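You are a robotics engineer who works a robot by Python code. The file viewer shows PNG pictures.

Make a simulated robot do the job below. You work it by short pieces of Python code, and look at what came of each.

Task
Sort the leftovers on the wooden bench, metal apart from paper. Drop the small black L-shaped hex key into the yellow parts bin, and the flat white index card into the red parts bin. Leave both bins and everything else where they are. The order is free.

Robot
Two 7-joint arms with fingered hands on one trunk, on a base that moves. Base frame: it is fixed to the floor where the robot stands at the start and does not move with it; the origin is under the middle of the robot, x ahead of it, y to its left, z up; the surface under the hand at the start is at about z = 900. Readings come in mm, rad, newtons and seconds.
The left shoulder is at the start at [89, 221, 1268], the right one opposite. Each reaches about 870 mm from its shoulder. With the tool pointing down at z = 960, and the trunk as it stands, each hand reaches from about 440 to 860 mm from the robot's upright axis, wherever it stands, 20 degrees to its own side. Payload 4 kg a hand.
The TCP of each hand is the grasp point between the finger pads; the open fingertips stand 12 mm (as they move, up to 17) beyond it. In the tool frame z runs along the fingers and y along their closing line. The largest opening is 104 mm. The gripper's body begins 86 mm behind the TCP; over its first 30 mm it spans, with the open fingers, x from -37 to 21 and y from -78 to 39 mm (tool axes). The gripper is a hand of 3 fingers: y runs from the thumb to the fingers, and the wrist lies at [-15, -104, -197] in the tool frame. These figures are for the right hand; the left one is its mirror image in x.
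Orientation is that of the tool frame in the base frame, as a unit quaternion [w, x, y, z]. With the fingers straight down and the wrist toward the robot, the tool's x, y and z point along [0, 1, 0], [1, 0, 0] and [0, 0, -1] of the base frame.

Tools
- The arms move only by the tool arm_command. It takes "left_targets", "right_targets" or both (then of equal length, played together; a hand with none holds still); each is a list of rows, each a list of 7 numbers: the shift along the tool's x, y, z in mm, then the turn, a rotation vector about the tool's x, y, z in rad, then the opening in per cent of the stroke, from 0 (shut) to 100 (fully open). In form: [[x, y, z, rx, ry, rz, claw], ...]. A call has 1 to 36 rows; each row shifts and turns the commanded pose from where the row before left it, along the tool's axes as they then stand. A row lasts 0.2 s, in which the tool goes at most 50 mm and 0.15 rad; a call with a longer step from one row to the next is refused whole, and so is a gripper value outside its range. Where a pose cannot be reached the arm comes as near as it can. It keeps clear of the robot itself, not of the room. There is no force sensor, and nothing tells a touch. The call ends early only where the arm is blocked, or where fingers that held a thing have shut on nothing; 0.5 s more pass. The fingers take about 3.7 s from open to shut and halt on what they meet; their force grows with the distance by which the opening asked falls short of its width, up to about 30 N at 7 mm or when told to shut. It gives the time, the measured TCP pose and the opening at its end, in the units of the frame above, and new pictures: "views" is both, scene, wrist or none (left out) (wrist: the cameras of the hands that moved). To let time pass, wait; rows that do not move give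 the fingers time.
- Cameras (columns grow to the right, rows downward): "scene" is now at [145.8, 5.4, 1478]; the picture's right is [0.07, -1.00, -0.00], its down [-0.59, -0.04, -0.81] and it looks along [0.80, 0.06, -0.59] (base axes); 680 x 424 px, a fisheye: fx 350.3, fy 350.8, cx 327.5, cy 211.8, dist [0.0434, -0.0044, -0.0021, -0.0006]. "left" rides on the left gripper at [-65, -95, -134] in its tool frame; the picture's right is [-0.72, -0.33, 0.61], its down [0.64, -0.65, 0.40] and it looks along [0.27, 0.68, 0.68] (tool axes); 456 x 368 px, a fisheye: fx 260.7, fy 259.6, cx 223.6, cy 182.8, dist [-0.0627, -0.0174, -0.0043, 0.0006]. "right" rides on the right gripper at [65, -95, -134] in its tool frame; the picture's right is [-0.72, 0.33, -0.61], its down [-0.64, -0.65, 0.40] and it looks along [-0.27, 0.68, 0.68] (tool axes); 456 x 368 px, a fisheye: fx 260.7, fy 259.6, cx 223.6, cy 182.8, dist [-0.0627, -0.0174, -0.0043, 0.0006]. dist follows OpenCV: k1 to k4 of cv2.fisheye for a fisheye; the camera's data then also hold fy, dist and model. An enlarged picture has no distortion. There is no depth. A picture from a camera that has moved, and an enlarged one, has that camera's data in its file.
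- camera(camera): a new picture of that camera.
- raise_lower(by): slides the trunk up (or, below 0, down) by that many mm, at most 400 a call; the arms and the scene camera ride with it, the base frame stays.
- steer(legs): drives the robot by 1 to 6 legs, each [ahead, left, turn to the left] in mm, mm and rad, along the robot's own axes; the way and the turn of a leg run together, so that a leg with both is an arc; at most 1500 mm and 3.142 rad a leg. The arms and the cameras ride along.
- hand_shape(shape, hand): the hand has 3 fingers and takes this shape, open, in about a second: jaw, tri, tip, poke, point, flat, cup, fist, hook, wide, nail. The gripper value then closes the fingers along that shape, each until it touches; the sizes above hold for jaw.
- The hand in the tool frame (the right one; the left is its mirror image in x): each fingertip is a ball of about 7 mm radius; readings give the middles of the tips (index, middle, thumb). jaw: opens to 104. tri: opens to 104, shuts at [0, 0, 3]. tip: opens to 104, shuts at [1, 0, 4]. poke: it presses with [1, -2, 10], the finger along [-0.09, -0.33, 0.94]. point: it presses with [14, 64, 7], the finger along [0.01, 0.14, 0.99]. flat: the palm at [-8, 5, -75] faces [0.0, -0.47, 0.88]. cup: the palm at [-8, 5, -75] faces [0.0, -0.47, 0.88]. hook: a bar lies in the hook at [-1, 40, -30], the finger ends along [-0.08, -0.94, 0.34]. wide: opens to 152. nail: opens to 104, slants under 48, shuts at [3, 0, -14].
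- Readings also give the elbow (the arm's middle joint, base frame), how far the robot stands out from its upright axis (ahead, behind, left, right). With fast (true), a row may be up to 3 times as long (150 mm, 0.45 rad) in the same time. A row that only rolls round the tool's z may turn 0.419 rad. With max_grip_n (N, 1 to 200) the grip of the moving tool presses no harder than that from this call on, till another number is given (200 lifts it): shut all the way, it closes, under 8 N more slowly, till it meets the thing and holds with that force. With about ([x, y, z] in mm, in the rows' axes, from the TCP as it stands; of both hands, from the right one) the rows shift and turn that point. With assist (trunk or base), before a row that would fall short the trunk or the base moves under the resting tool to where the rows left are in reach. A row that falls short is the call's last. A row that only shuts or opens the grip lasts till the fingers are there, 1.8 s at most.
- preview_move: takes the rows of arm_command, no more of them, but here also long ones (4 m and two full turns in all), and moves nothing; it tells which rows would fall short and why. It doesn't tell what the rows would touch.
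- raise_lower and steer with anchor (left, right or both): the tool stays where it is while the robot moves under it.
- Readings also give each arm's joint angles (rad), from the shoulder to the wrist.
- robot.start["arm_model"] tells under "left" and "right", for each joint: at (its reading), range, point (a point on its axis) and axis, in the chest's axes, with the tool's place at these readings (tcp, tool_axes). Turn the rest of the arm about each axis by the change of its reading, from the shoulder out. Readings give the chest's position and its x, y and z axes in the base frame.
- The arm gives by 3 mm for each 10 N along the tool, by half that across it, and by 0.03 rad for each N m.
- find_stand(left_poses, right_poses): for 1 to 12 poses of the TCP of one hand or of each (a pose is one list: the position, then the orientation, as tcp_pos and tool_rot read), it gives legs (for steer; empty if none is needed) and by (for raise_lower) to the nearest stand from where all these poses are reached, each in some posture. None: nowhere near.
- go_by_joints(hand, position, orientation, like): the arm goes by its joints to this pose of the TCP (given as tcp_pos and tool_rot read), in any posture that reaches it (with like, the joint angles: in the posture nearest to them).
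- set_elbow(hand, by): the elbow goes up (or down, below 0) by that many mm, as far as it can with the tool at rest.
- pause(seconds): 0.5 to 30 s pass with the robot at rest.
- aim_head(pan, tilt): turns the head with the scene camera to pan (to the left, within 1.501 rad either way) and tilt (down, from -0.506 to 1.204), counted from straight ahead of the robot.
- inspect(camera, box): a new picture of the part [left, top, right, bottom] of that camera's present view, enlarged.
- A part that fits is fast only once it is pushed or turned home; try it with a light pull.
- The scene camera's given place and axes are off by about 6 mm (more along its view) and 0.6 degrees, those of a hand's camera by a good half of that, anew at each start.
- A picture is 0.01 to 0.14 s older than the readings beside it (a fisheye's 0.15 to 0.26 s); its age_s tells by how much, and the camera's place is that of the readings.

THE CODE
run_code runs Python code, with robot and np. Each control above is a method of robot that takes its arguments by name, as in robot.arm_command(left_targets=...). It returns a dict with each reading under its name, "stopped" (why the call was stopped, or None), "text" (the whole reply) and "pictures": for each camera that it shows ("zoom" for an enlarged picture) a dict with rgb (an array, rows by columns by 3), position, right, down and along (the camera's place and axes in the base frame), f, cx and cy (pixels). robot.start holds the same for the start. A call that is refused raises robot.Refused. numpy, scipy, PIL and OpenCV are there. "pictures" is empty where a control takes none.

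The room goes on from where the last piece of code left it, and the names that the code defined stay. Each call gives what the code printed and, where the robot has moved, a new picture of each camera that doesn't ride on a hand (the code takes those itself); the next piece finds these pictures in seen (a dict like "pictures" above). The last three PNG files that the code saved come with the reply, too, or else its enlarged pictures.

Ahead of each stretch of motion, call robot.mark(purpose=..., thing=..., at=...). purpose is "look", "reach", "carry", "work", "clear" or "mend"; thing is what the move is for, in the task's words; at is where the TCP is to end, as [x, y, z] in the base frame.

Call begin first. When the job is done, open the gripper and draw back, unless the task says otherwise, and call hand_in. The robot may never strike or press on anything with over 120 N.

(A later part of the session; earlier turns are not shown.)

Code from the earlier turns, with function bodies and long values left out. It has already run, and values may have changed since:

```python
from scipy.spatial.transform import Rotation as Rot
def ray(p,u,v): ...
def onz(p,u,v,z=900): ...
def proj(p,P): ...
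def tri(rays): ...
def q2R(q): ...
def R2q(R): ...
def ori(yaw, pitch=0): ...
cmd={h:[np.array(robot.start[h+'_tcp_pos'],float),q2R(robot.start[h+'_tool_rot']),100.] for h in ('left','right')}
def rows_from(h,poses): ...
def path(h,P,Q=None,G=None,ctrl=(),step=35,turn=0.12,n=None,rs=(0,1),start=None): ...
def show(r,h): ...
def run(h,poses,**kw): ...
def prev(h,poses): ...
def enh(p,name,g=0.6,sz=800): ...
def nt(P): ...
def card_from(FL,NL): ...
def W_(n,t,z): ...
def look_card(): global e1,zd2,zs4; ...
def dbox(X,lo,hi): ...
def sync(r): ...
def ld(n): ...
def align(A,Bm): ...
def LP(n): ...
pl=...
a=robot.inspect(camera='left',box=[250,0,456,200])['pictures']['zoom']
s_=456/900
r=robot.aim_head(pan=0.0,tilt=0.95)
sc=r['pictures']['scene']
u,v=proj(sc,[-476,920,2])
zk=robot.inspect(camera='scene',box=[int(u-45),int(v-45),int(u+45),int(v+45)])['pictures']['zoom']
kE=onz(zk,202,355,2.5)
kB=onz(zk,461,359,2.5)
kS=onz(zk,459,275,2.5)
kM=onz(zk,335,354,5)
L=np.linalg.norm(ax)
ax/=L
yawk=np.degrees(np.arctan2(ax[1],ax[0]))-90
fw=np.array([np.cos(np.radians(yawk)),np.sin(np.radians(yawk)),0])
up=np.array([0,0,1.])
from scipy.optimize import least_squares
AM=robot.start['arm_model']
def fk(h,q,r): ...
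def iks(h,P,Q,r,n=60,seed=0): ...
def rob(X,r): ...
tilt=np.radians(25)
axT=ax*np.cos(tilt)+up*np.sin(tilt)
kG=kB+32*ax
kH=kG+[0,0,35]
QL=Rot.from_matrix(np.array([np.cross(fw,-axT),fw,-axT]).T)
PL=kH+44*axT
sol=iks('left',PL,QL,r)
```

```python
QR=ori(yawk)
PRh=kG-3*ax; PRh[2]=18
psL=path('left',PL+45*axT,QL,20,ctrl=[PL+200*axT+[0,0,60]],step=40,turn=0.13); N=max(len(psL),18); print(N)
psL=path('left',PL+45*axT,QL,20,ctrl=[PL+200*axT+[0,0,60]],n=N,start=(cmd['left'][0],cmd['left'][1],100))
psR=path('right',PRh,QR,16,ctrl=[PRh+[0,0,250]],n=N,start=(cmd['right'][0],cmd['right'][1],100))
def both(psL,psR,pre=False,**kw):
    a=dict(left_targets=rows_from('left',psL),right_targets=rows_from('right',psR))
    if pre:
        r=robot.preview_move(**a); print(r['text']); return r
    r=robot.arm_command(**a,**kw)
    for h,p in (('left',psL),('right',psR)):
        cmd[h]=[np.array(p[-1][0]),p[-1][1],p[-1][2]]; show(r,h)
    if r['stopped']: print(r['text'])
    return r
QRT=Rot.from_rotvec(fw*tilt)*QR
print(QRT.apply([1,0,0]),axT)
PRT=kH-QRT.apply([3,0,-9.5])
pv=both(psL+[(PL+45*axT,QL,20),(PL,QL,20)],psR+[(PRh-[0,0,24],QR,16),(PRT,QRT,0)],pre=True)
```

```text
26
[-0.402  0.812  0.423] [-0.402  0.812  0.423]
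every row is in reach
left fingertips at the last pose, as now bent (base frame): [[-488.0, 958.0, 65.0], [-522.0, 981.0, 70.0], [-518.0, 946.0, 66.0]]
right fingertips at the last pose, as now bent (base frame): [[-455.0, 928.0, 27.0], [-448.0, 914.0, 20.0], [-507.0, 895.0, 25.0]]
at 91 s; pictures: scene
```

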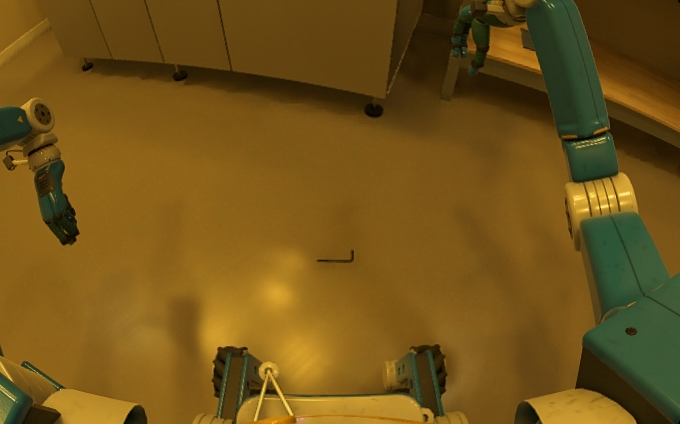

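```python
robot.mark(purpose='mend',thing='hex key',at=list(map(float,kG)))
robot.hand_shape(shape='tri',hand='left'); robot.hand_shape(shape='nail',hand='right')
r=both(psL,psR,views='wrist')
pl=r['pictures']['left']; pr=r['pictures']['right']
zk=robot.inspect(camera='scene',box=[270,205,380,305])['pictures']['zoom']
zl=robot.inspect(camera='left',box=[170,150,330,310])['pictures']['zoom']
zr=robot.inspect(camera='right',box=[130,160,290,320])['pictures']['zoom']
enh(zk,'a.png',0.7,1020);enh(zl,'b.png',0.7,912);enh(zr,'c.png',0.7,912)
```

```text
stopped None t 100.0
left_tcp_pos [-516.7, 979.7, 74.9]
left_tool_rot [0.455, 0.446, 0.716, -0.286]
left_width 18.9
left_fingertips [[-9.1, 17.9, 5.4], [8.8, 17.5, 3.0], [-0.4, -18.1, 2.5]]
left_joint angles [0.665, 0.606, -1.552, 1.045, 0.904, 0.503, 1.445]
left_elbow [-893.1, 1135.6, 393.8]
cmd [-515.131  978.575   75.113] [ 0.456  0.445  0.716 -0.283] rot err [ 0.006 -0.    -0.001] chest [-974.2, 689.3, 603.6]
stopped None t 100.0
right_tcp_pos [-477.3, 905.2, 19.0]
right_tool_rot [0.0, 0.527, 0.85, 0.002]
right_width 16.5
right_fingertips [[3.1, 15.0, -13.9], [-8.5, -3.8, -46.7], [2.6, -16.7, -14.8]]
right_joint angles [0.368, 0.194, -0.822, 1.229, -0.155, -0.937, 1.042]
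right_elbow [-668.4, 556.6, 313.8]
cmd [-478.046  903.582   18.   ] [-0.     0.528  0.849 -0.   ] rot err [-0.003  0.002 -0.002] chest [-974.2, 689.3, 603.6]
at 100 s; pictures: scene, a.png, b.png, c.png
```

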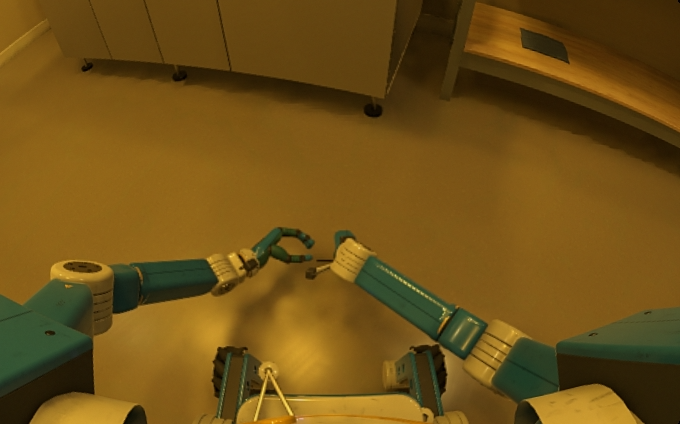

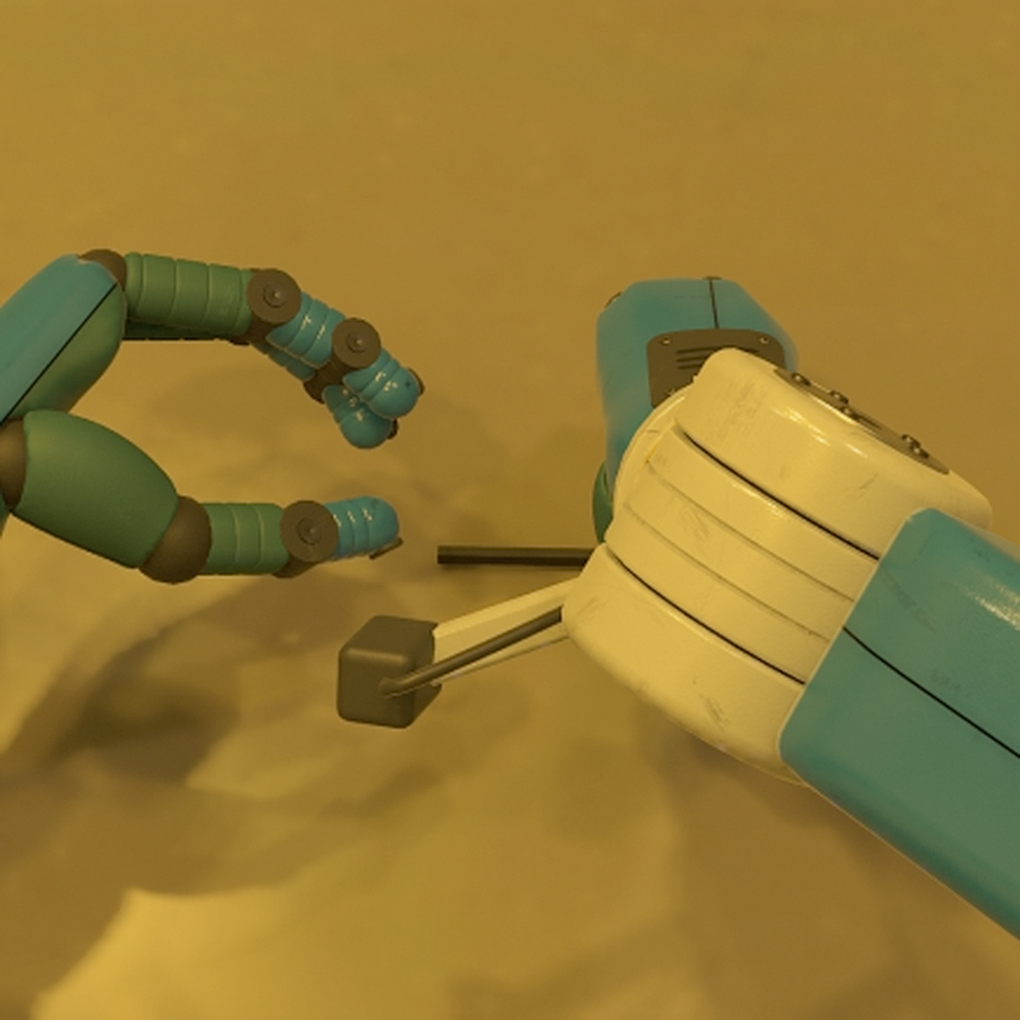

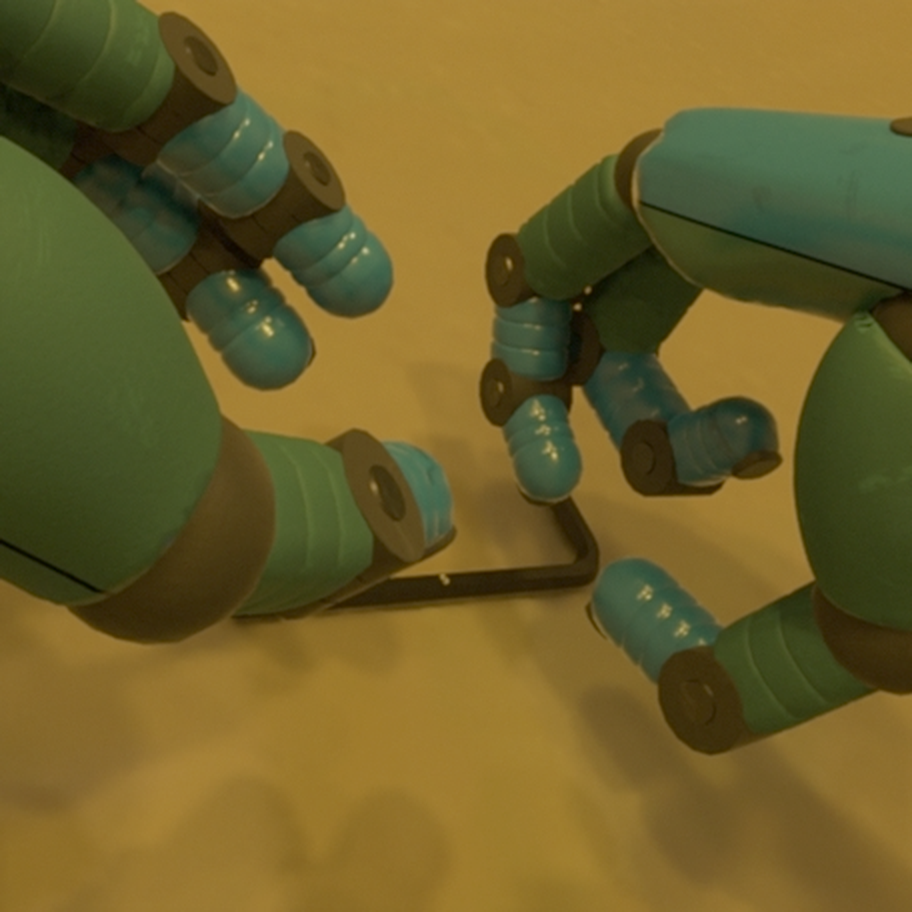

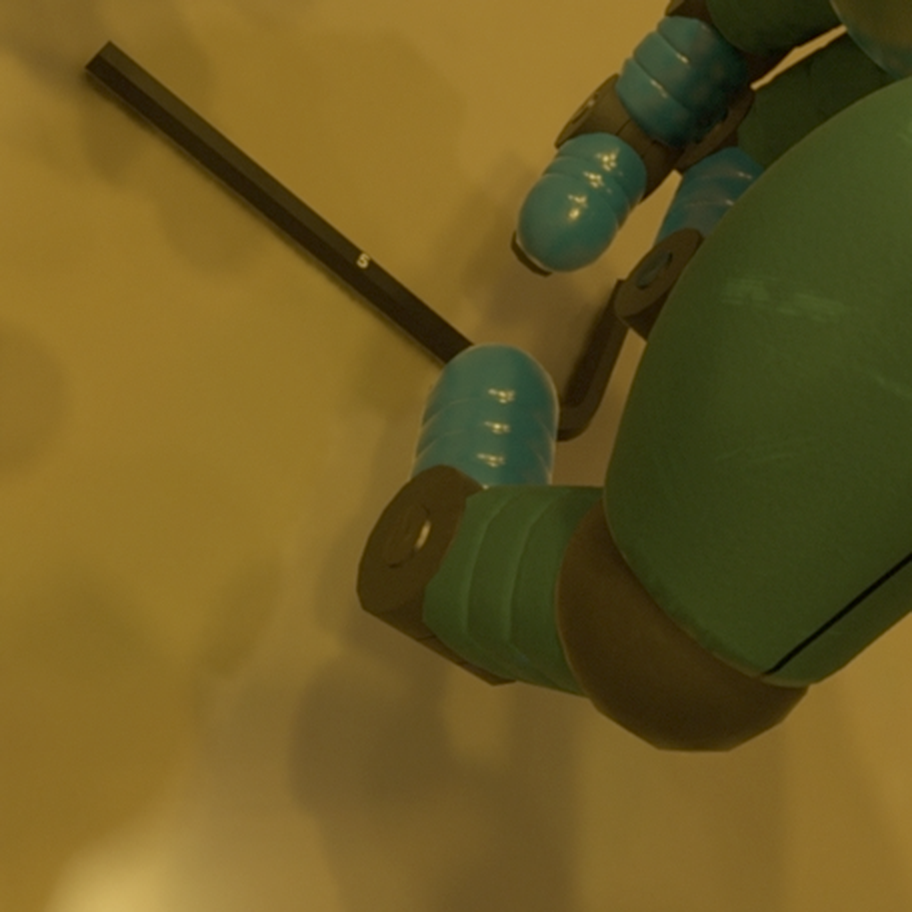

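```python
def K(X): X=np.array(X)-np.array([kG[0],kG[1],0]); return np.array([X@fw,X@ax,X[2]])
def tips(r,h):
    P=np.array(r[h+'_tcp_pos']);Q=q2R(r[h+'_tool_rot']); return [P+Q.apply(t) for t in r[h+'_fingertips']]
for n,a_,b_ in [('5',(445,580),(364,261)),('index',(548,466),(563,226)),('thumb',(631,597),(496,402)),('screw',(697,702),(408,535)),('bend',(592,578),(570,428))]:
    X,e=tri([ray(zl,a_[0]/2,a_[1]/2),ray(zr,b_[0]/2,b_[1]/2)]); print(n,K(X),e)
print('R tips',[K(t) for t in tips(r,'right')]); print('L tips',[K(t) for t in tips(r,'left')])
for z in (2.5,5): print('end',K(onz(zr,99/2,57/2,z)),K(onz(zr,455/2,352/2,z)))
print([proj(zl,t)*2 for t in tips(r,'left')],[proj(zl,t)*2 for t in tips(r,'right')],[proj(zr,t)*2 for t in tips(r,'right')])
```

```text
5 [ 5.874 19.222 12.036] [np.float64(3.742613243574801), np.float64(3.742613243574884)]
index [14.345  3.892 35.887] [np.float64(3.764289636926098), np.float64(3.764289636926079)]
thumb [-15.92    3.912  37.993] [np.float64(3.7410430736460674), np.float64(3.741043073646062)]
screw [-39.361  11.017  45.634] [np.float64(3.9783275438677723), np.float64(3.978327543867686)]
bend [  7.692 -24.355   6.913] [np.float64(2.3730733124739425), np.float64(2.3730733124739545)]
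R tips [array([16.333,  1.213, 32.957]), array([ -2.56 , -10.485,  65.669]), array([-15.369,   0.662,  33.749])]
L tips [array([16.97 , 73.536, 80.799]), array([16.563, 83.278, 65.592]), array([-19.022,  80.021,  74.273])]
end [ 6.655 65.388  2.5  ] [ 5.516 -2.078  2.5  ]
end [ 4.944 65.332  5.   ] [ 3.825 -1.015  5.   ]
[array([333.843, 301.382]), array([239.127, 370.843]), array([369.393, 536.693])] [array([542.775, 485.627]), array([733.376, 457.738]), array([629.302, 627.813])] [array([589.   , 218.453]), array([793.369, 298.265]), array([518.79 , 401.054])]
at 100 s; pictures: none, as the robot has not moved
```

```python
PRg=PRh+6.3*fw+3.5*ax; PRg[2]=-3.5
psR=path('right',PRg,QR,16,ctrl=[PRg+[0,0,14]],n=6)
c=cmd['left']; psL=[(c[0],c[1],0)]*6
r=both(psL,psR)
def hands(bl=[170,150,330,310],br=[130,160,290,320]):
    global zl,zr
    zl=robot.inspect(camera='left',box=bl)['pictures']['zoom']
    zr=robot.inspect(camera='right',box=br)['pictures']['zoom']
    enh(zl,'b.png',0.7,912);enh(zr,'c.png',0.7,912)
hands(br=[130,140,290,300])
```

```text
stopped None t 101.6
left_tcp_pos [-516.6, 980.0, 75.2]
left_tool_rot [0.455, 0.446, 0.716, -0.286]
left_width 0.0
left_fingertips [[-7.9, 4.0, 4.6], [9.2, 5.5, 3.8], [-0.7, -5.4, 3.0]]
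left_joint angles [0.667, 0.606, -1.552, 1.047, 0.904, 0.503, 1.445]
left_elbow [-895.6, 1136.9, 393.0]
cmd [-515.131  978.575   75.113] [ 0.456  0.445  0.716 -0.283] rot err [ 0.006 -0.    -0.001] chest [-974.2, 689.3, 603.6]
stopped None t 101.6
right_tcp_pos [-473.1, 911.0, -1.9]
right_tool_rot [0.0, 0.527, 0.85, 0.002]
right_width 16.5
right_fingertips [[3.1, 15.0, -13.9], [-8.5, -3.8, -46.7], [2.6, -16.7, -14.8]]
right_joint angles [0.394, 0.15, -0.822, 1.096, -0.183, -0.857, 1.07]
right_elbow [-672.1, 573.9, 317.2]
cmd [-473.95   909.512   -3.5  ] [ 0.     0.528  0.849 -0.   ] rot err [-0.003  0.002 -0.002] chest [-974.2, 689.3, 603.6]
at 102 s; pictures: scene, b.png, c.png
```

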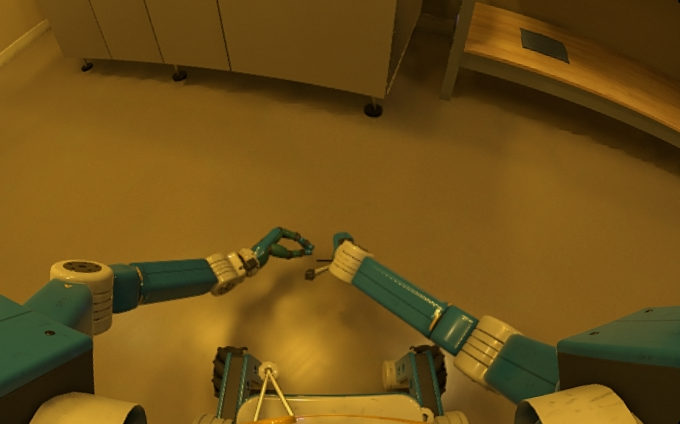

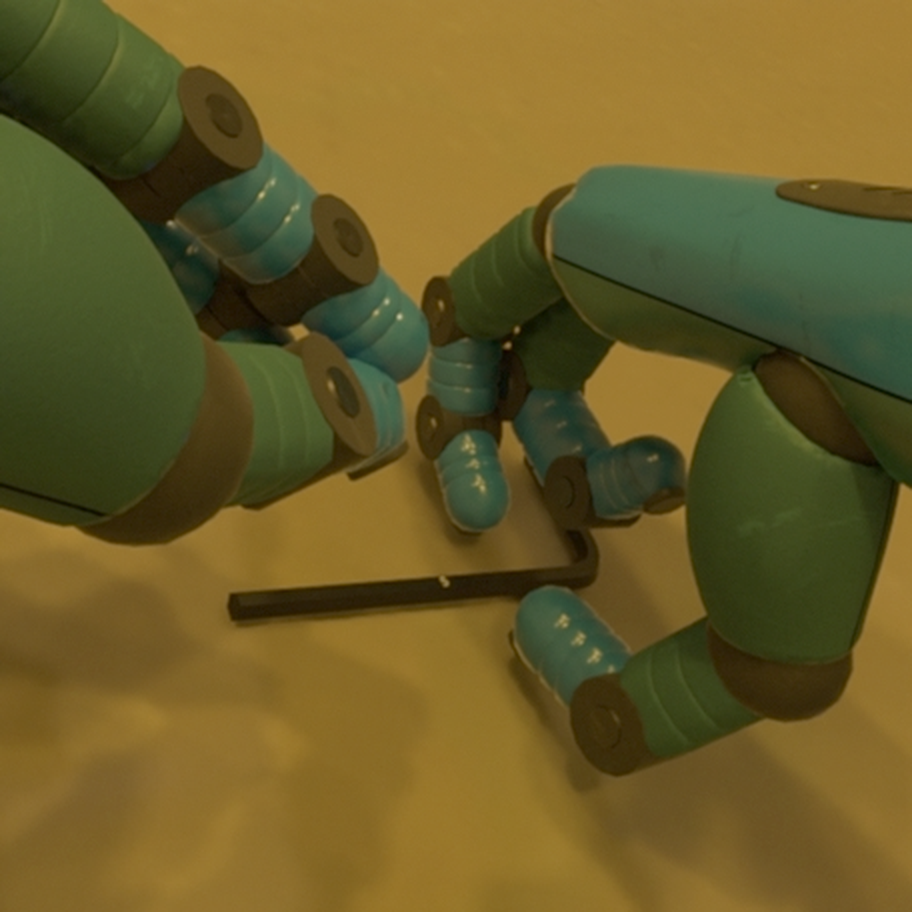

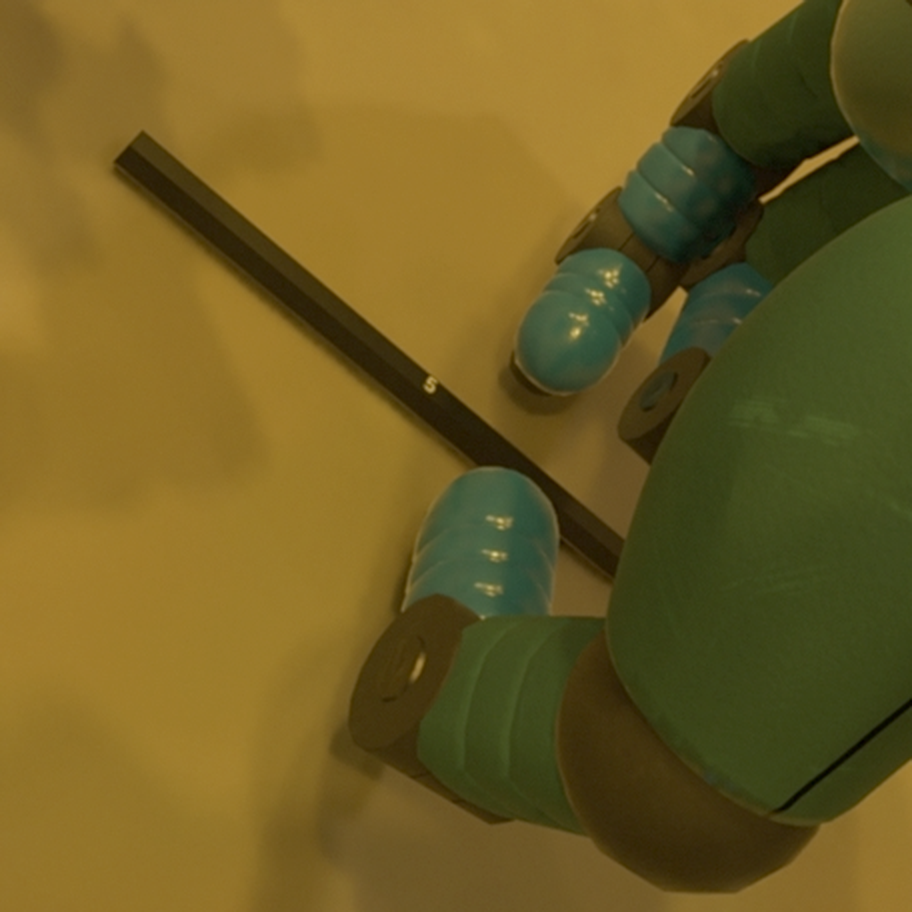

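```python
for n,a_,b_ in [('5',(445,581),(432,384)),('end',(234,606),(129,148)),('index',(476,500),(564,346)),('thumb',(552,623),(493,533))]:
    X,e=tri([ray(zl,a_[0]/2,a_[1]/2),ray(zr,b_[0]/2,b_[1]/2)]); print(n,K(X),e)
```

```text
5 [ 5.851 19.165 10.05 ] [np.float64(5.173230731552129), np.float64(5.1732307315521275)]
end [ 5.981 64.793  7.947] [np.float64(5.155247771351483), np.float64(5.155247771351407)]
index [21.165  6.299 14.259] [np.float64(5.318897176506129), np.float64(5.318897176506109)]
thumb [-11.047   8.031  19.636] [np.float64(5.708532028810508), np.float64(5.708532028810445)]
at 102 s; pictures: none, as the robot has not moved
```

```python
PRg=PRg+0.8*fw; PRg[2]=-6.0
c=cmd['left']
r=both([(c[0],c[1],16)]*2,[(PRg+[0,0,1.2],QR,16),(PRg,QR,16)])
hands(bl=[215,205,295,285],br=[180,170,270,260])
```

```text
stopped None t 102.5
left_tcp_pos [-516.5, 980.0, 75.3]
left_tool_rot [0.455, 0.446, 0.716, -0.286]
left_width 15.4
left_fingertips [[-9.0, 14.5, 3.7], [8.0, 14.6, 3.5], [-0.2, -16.1, 2.9]]
left_joint angles [0.667, 0.606, -1.552, 1.047, 0.904, 0.503, 1.445]
left_elbow [-895.6, 1136.9, 393.0]
cmd [-515.131  978.575   75.113] [ 0.456  0.445  0.716 -0.283] rot err [ 0.006 -0.    -0.001] chest [-974.2, 689.3, 603.6]
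stopped None t 102.5
right_tcp_pos [-471.4, 910.8, -6.0]
right_tool_rot [0.0, 0.527, 0.85, 0.002]
right_width 16.5
right_fingertips [[3.1, 15.0, -13.9], [-8.5, -3.8, -46.7], [2.6, -16.7, -14.8]]
right_joint angles [0.398, 0.143, -0.822, 1.079, -0.185, -0.846, 1.073]
right_elbow [-671.1, 574.0, 320.3]
cmd [-473.233  909.867   -6.   ] [0.    0.528 0.849 0.   ] rot err [-0.003  0.002 -0.002] chest [-974.2, 689.3, 603.6]
at 103 s; pictures: scene, b.png, c.png
```

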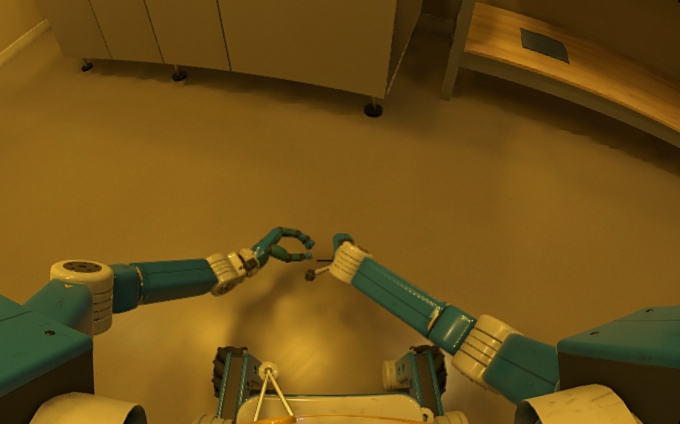

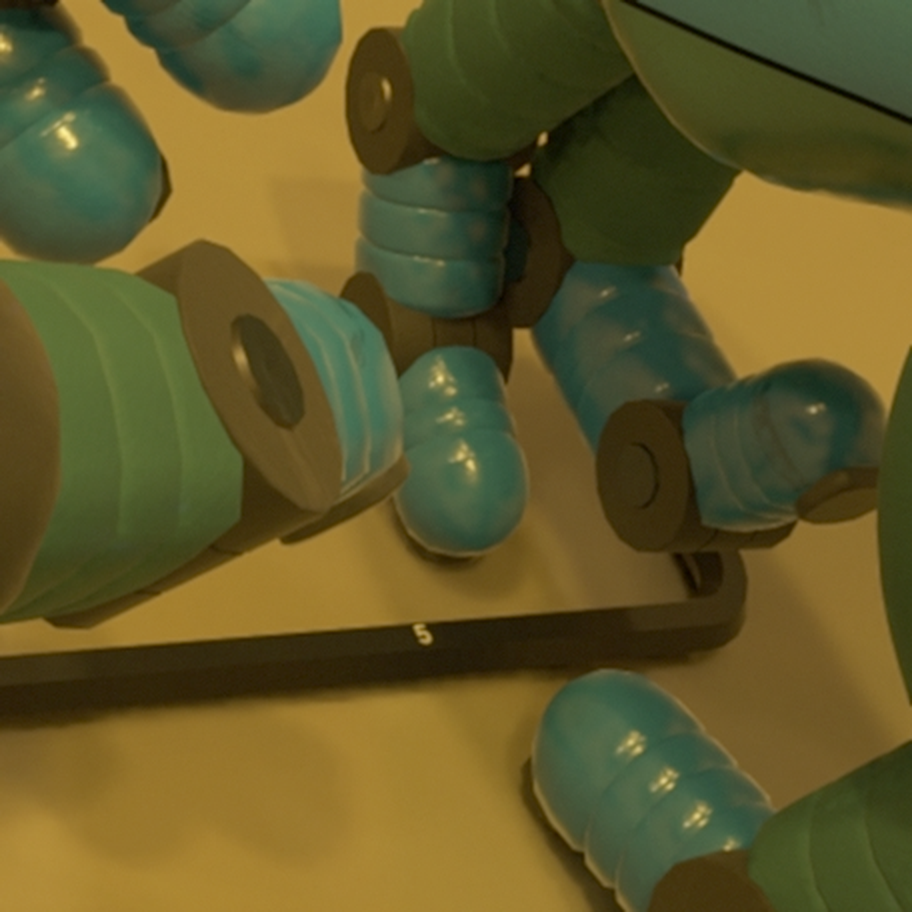

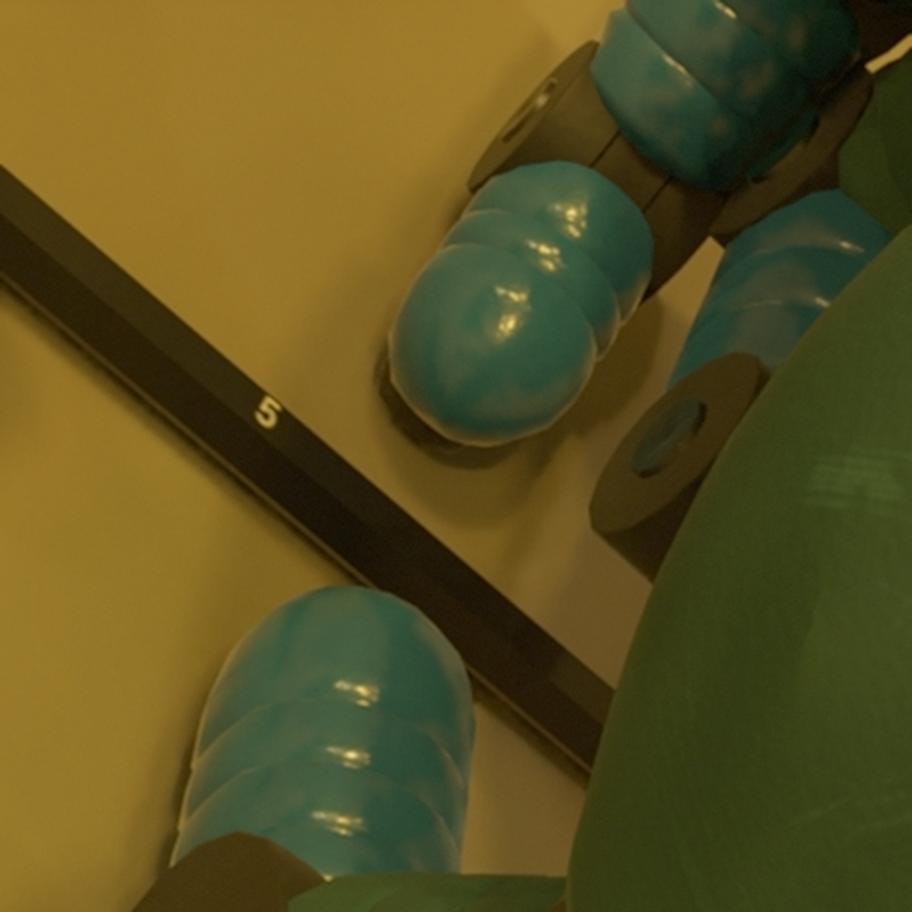

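```python
QR=ori(yawk,2.5)
PRg=PRg+0.5*fw; PRg[2]=-7.6
r=run('right',[(PRg,QR,16),(PRg,QR,16),(PRg,QR,0)],max_grip_n=2)
hands(bl=[215,205,295,285],br=[180,170,270,260])
```

```text
stopped None t 104.5
right_tcp_pos [-472.4, 911.6, -6.5]
right_tool_rot [0.01, 0.526, 0.85, 0.017]
right_width 3.1
right_fingertips [[4.0, 5.5, -14.1], [-9.4, -4.5, -50.2], [2.7, -12.1, -16.1]]
right_joint angles [0.4, 0.157, -0.864, 1.079, -0.236, -0.827, 1.15]
right_elbow [-671.2, 572.1, 320.1]
cmd [-472.785  910.088   -7.6  ] [0.012 0.527 0.849 0.019] rot err [ 0.004  0.001 -0.003] chest [-974.2, 689.3, 603.6]
at 104 s; pictures: scene, b.png, c.png
```

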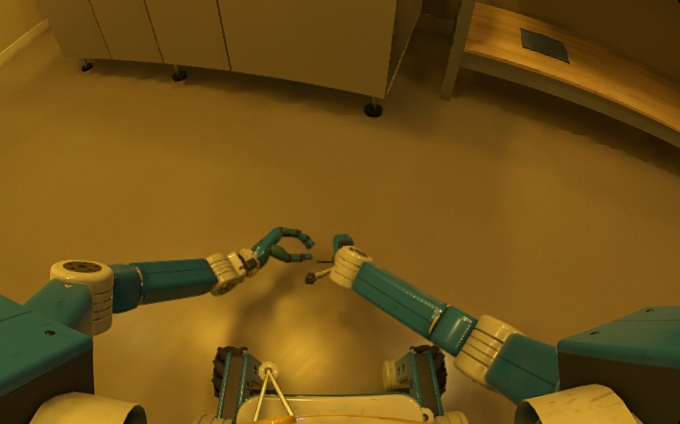

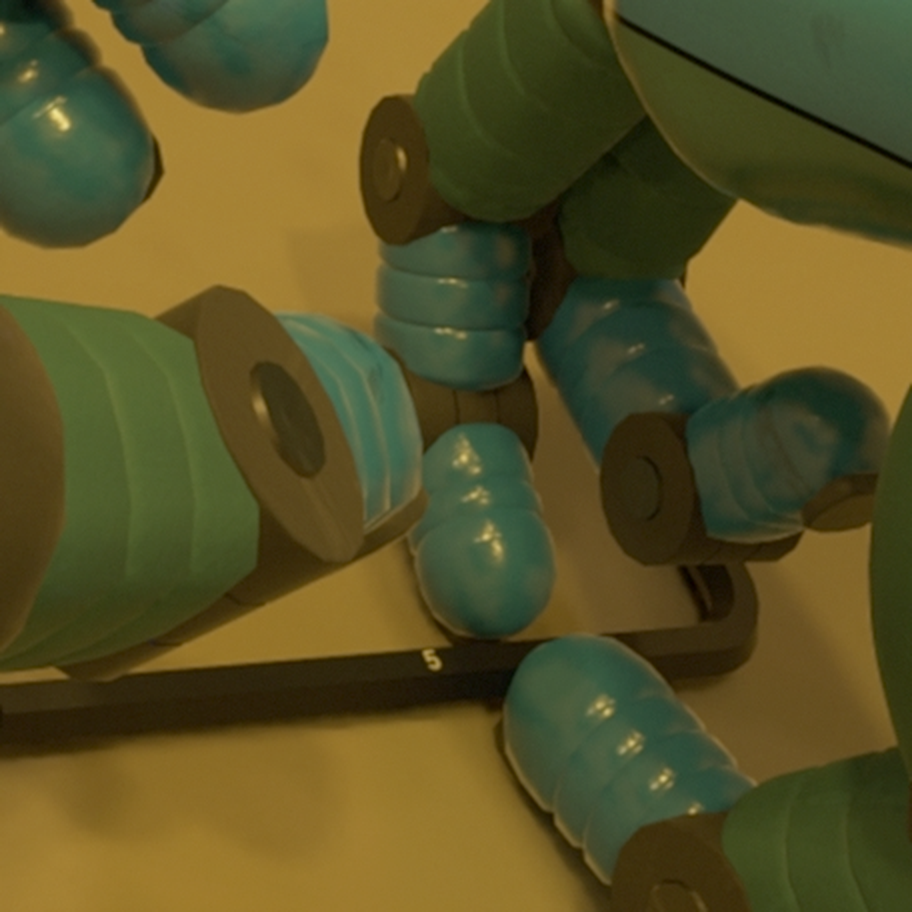

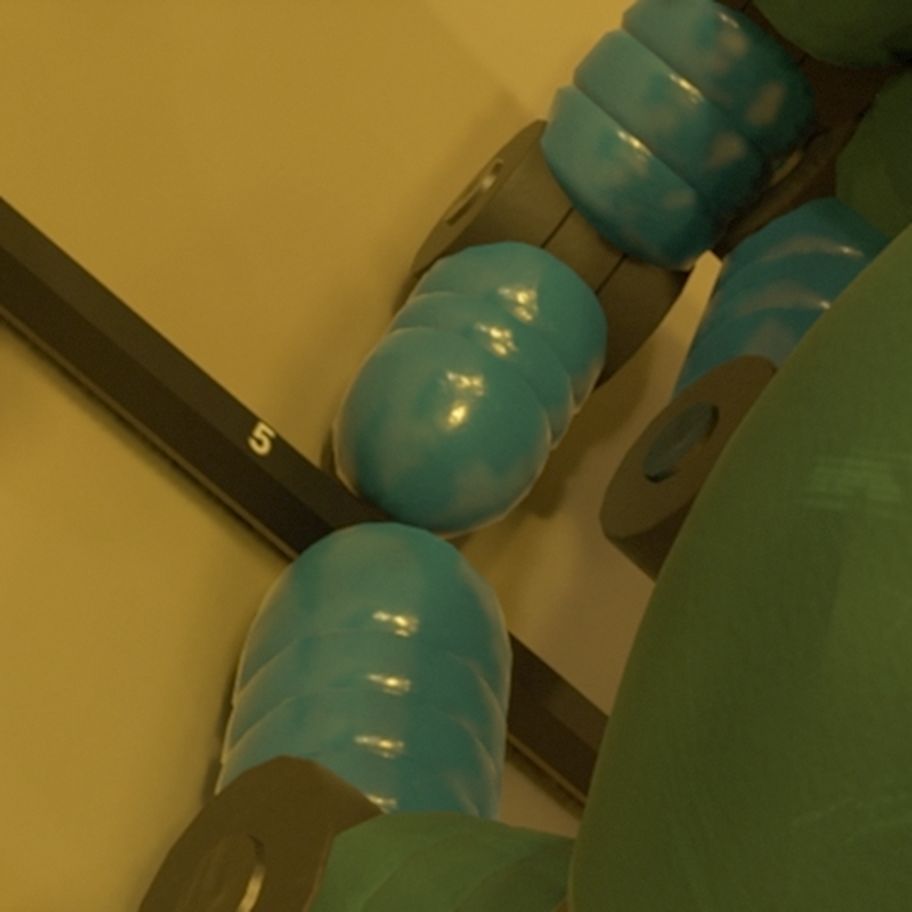

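```python
r=run('right',[(PRg+[0,0,5],QR,0),(PRg+[0,0,12],QR,0)])
hands(bl=[215,205,295,285],br=[180,170,270,260]); zr_a=zr; zl_a=zl
```

```text
stopped None t 105.3
right_tcp_pos [-470.9, 910.2, 5.1]
right_tool_rot [0.012, 0.525, 0.851, 0.018]
right_width 0.2
right_fingertips [[4.1, 5.1, -13.7], [-9.4, -4.5, -50.2], [1.7, -10.2, -15.6]]
right_joint angles [0.393, 0.176, -0.857, 1.141, -0.216, -0.866, 1.126]
right_elbow [-668.1, 562.9, 318.4]
cmd [-472.785  910.088    4.4  ] [0.012 0.527 0.849 0.019] rot err [ 0.    -0.001 -0.006] chest [-974.2, 689.3, 603.6]
at 105 s; pictures: scene, b.png, c.png
```

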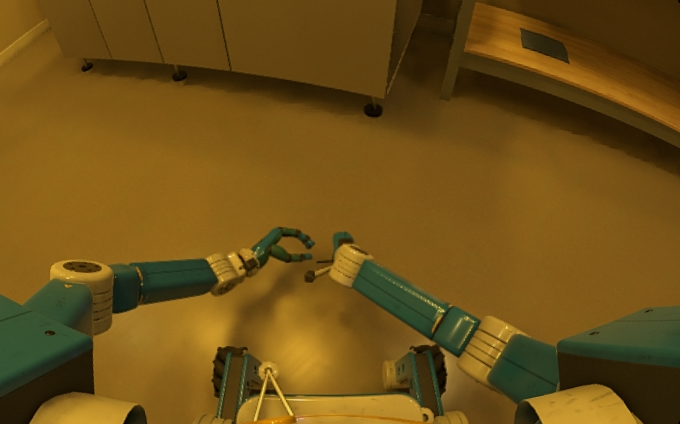

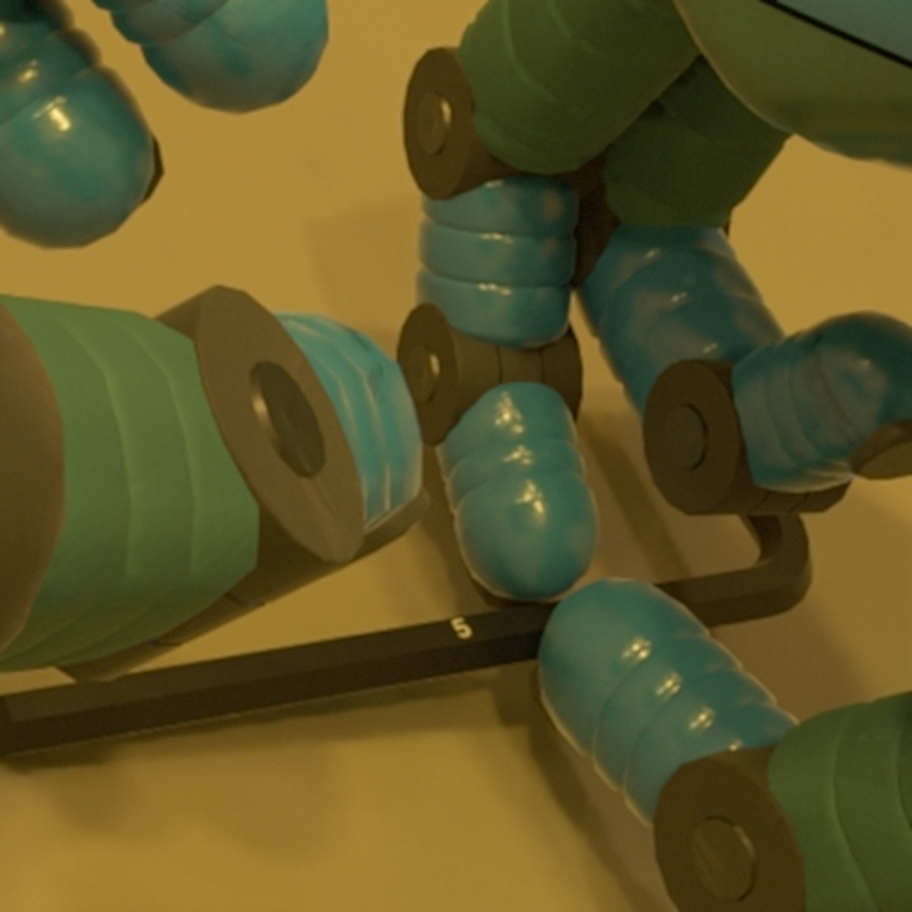

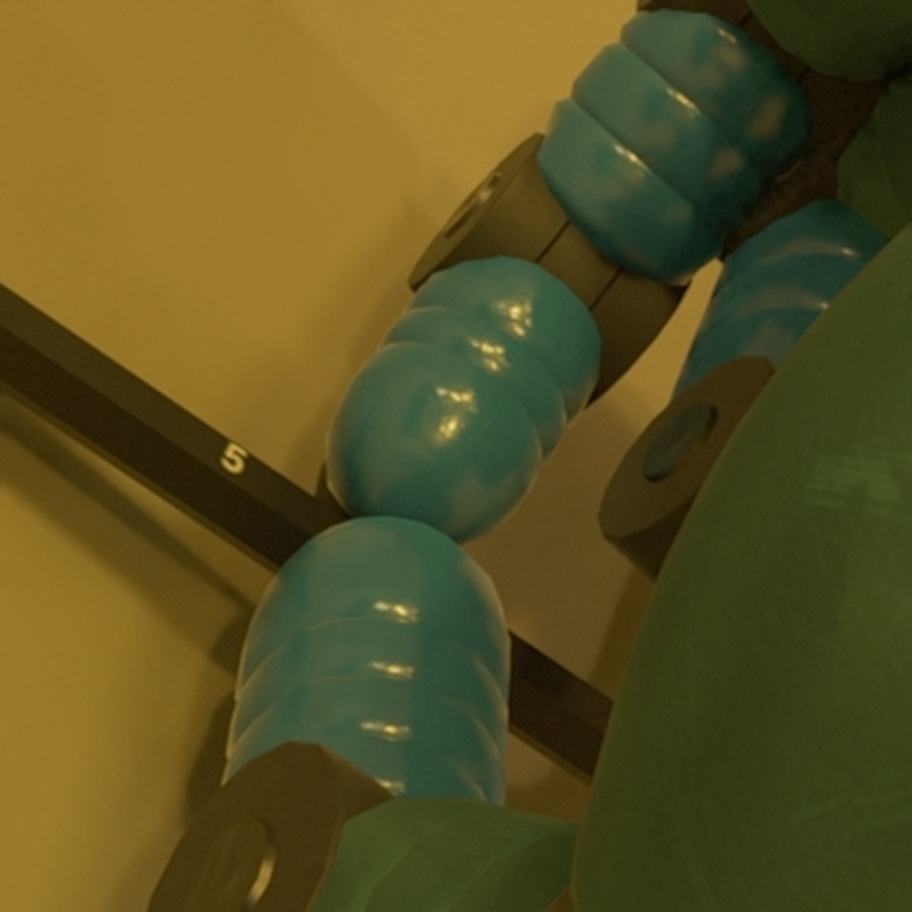

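```python
r=robot.pause(seconds=2); show(r,'right')
hands(bl=[190,190,310,310],br=[180,170,270,260])
zw=robot.inspect(camera='right',box=[130,140,290,300])['pictures']['zoom']; enh(zw,'d.png',0.7,912)
```

```text
stopped None t 107.3
right_tcp_pos [-471.0, 910.2, 4.9]
right_tool_rot [0.011, 0.526, 0.85, 0.018]
right_width 0.2
right_fingertips [[4.1, 5.1, -13.7], [-7.8, -4.5, -51.7], [1.7, -10.2, -15.6]]
right_joint angles [0.393, 0.176, -0.857, 1.141, -0.216, -0.866, 1.126]
right_elbow [-668.1, 562.9, 318.4]
cmd [-472.785  910.088    4.4  ] [0.012 0.527 0.849 0.019] rot err [ 0.001  0.    -0.003] chest [-974.2, 689.3, 603.6]
at 107 s; pictures: scene, b.png, c.png, d.png
```

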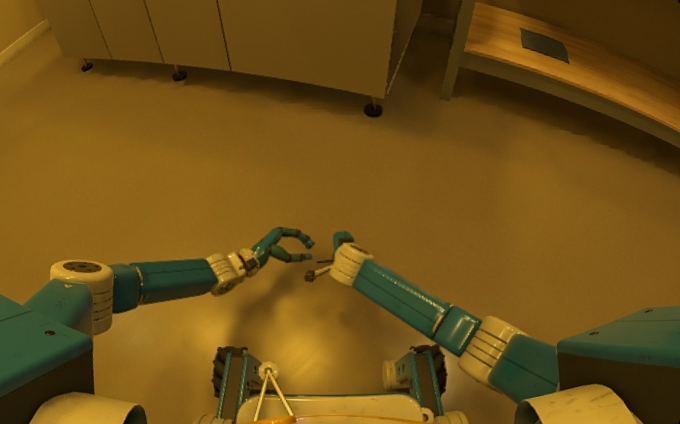

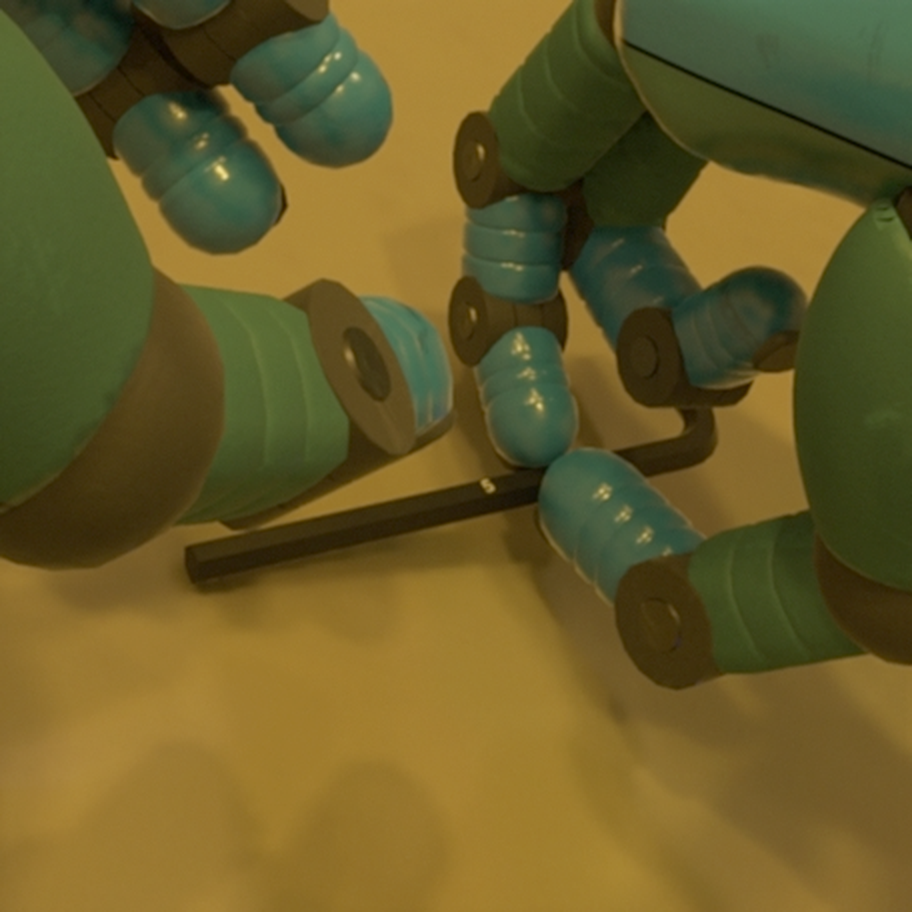

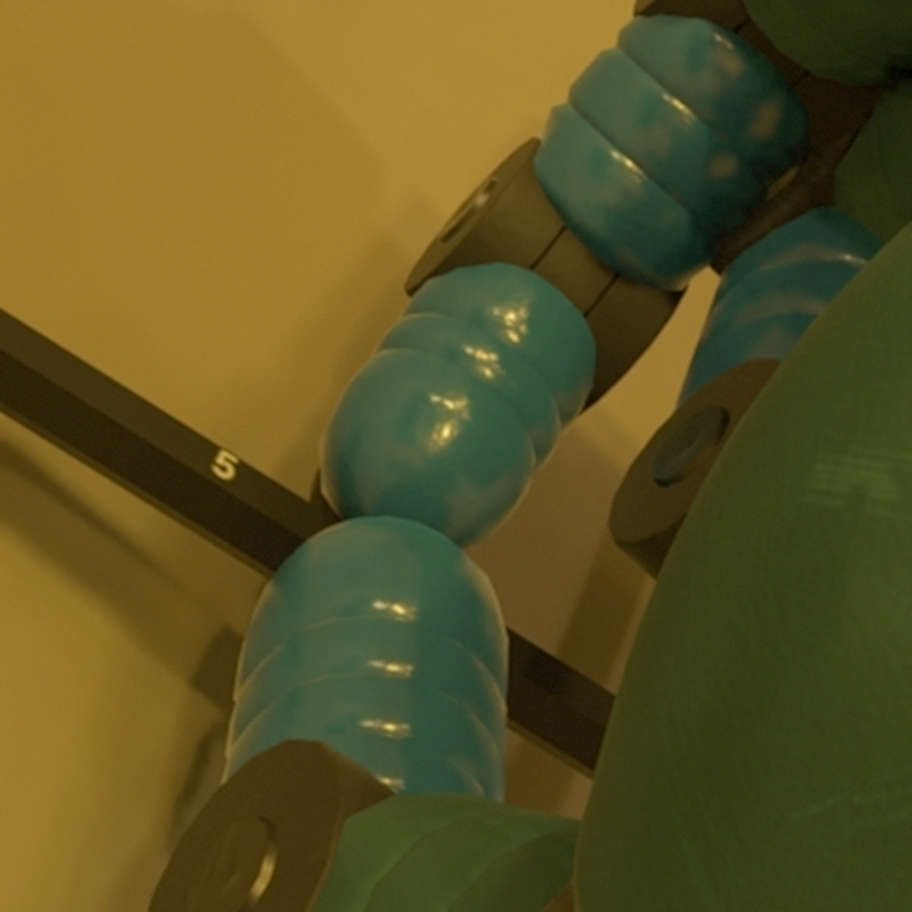

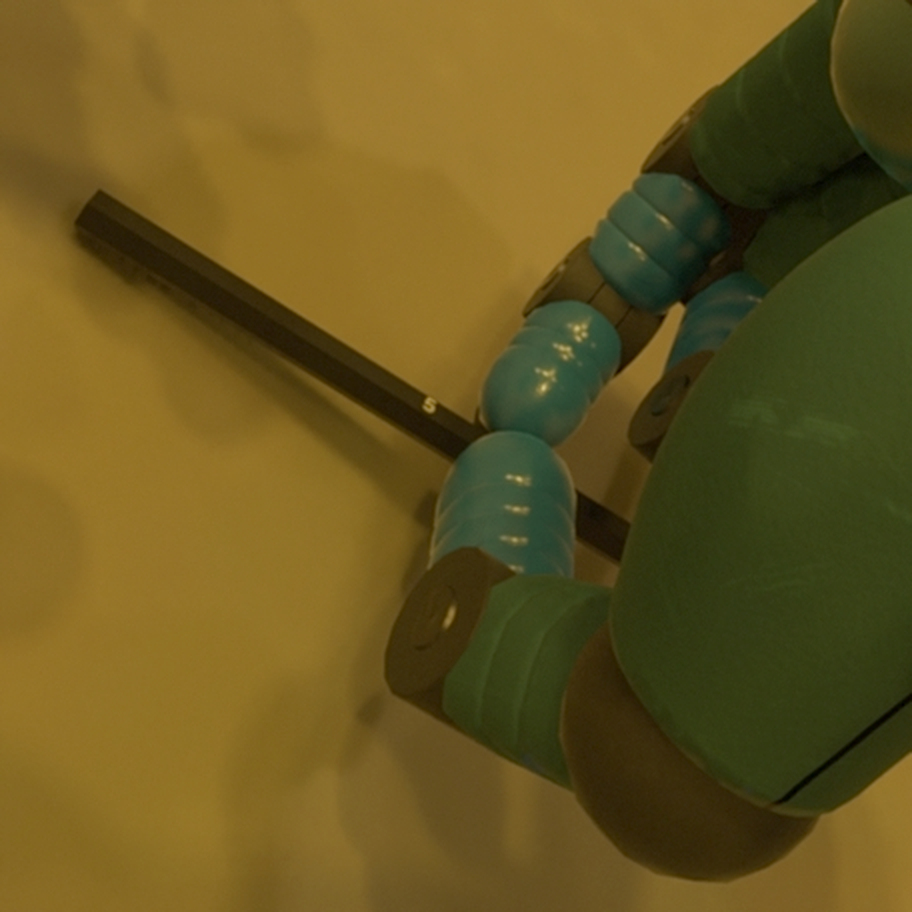

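```python
T={}
for n,a_,b_ in [('5',(487,486),(430,405)),('end',(191,564),(88,207)),('index',(533,422),(533,397)),('thumb',(590,498),(507,490))]:
    X,e=tri([ray(zl,a_[0]/2,a_[1]/2),ray(zw,b_[0]/2,b_[1]/2)]); print(n,K(X),e); T[n]=X
pr=robot.camera(camera='right')['pictures']['right']; enh(pr,'r.png',0.7,912)
print([K(t) for t in tips(r,'left')],[proj(pr,t)*2 for t in tips(r,'left')])
print([K(t) for t in tips(r,'right')])
```

```text
5 [ 6.216 16.183 15.99 ] [np.float64(3.451134122893414), np.float64(3.451134122893487)]
end [ 3.427 62.514  7.752] [np.float64(3.4494725610181494), np.float64(3.449472561018055)]
index [14.366  5.4   19.764] [np.float64(3.1475395390054453), np.float64(3.147539539005458)]
thumb [-0.848  4.737 21.962] [np.float64(3.6093238454936705), np.float64(3.609323845493599)]
[array([13.893, 75.317, 81.74 ]), array([15.466, 81.846, 65.584]), array([-16.713,  79.913,  74.215])] [array([404.004, 138.071]), array([348.725, 163.264]), array([301.91 , 195.476])]
[array([13.753,  3.92 , 18.804]), array([ 2.598, -8.025, 56.362]), array([-1.605,  1.47 , 20.056])]
at 107 s; pictures: r.png
```

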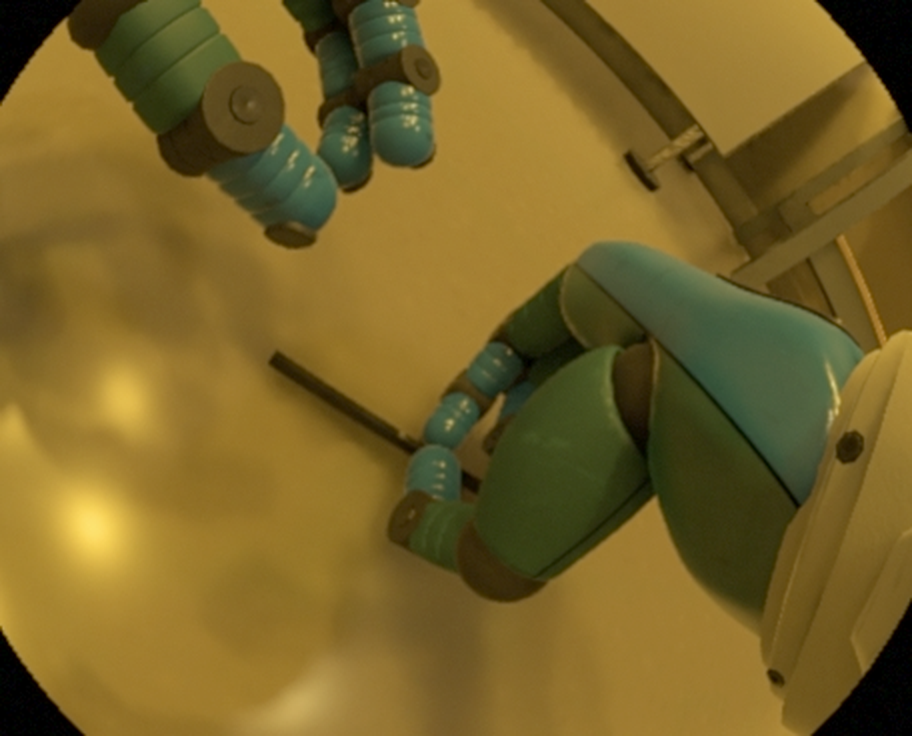

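```python
c=cmd['right']; kp=np.array([3,-2.5,-9.]); K0=c[0]+c[1].apply(kp)
psR=[]
for s in (0.1,0.3,0.55,0.8,1.0):
    Q=Rot.from_rotvec(fw*np.radians(28)*s)*c[1]; Kp=K0+np.array([0,0,23*min(1,s*1.15)])-5*s*fw
    psR.append((Kp-Q.apply(kp),Q,0))
r=run('right',psR)
hands(bl=[180,150,310,280],br=[130,140,290,300])
zk=robot.inspect(camera='scene',box=[285,215,365,290])['pictures']['zoom'];enh(zk,'d.png',0.7,680)
```

```text
stopped None t 108.8
right_tcp_pos [-477.4, 913.6, 29.2]
right_tool_rot [-0.196, 0.516, 0.821, 0.145]
right_width 0.2
right_fingertips [[4.1, 5.1, -13.7], [-7.8, -4.5, -51.7], [1.7, -10.2, -15.6]]
right_joint angles [0.321, 0.36, -0.833, 1.262, 0.155, -0.457, 1.159]
right_elbow [-657.1, 500.9, 319.3]
cmd [-479.271  911.925   27.031] [-0.194  0.516  0.821  0.146] rot err [0.003 0.002 0.001] chest [-972.3, 689.7, 605.5]
at 109 s; pictures: scene, b.png, c.png, d.png
```

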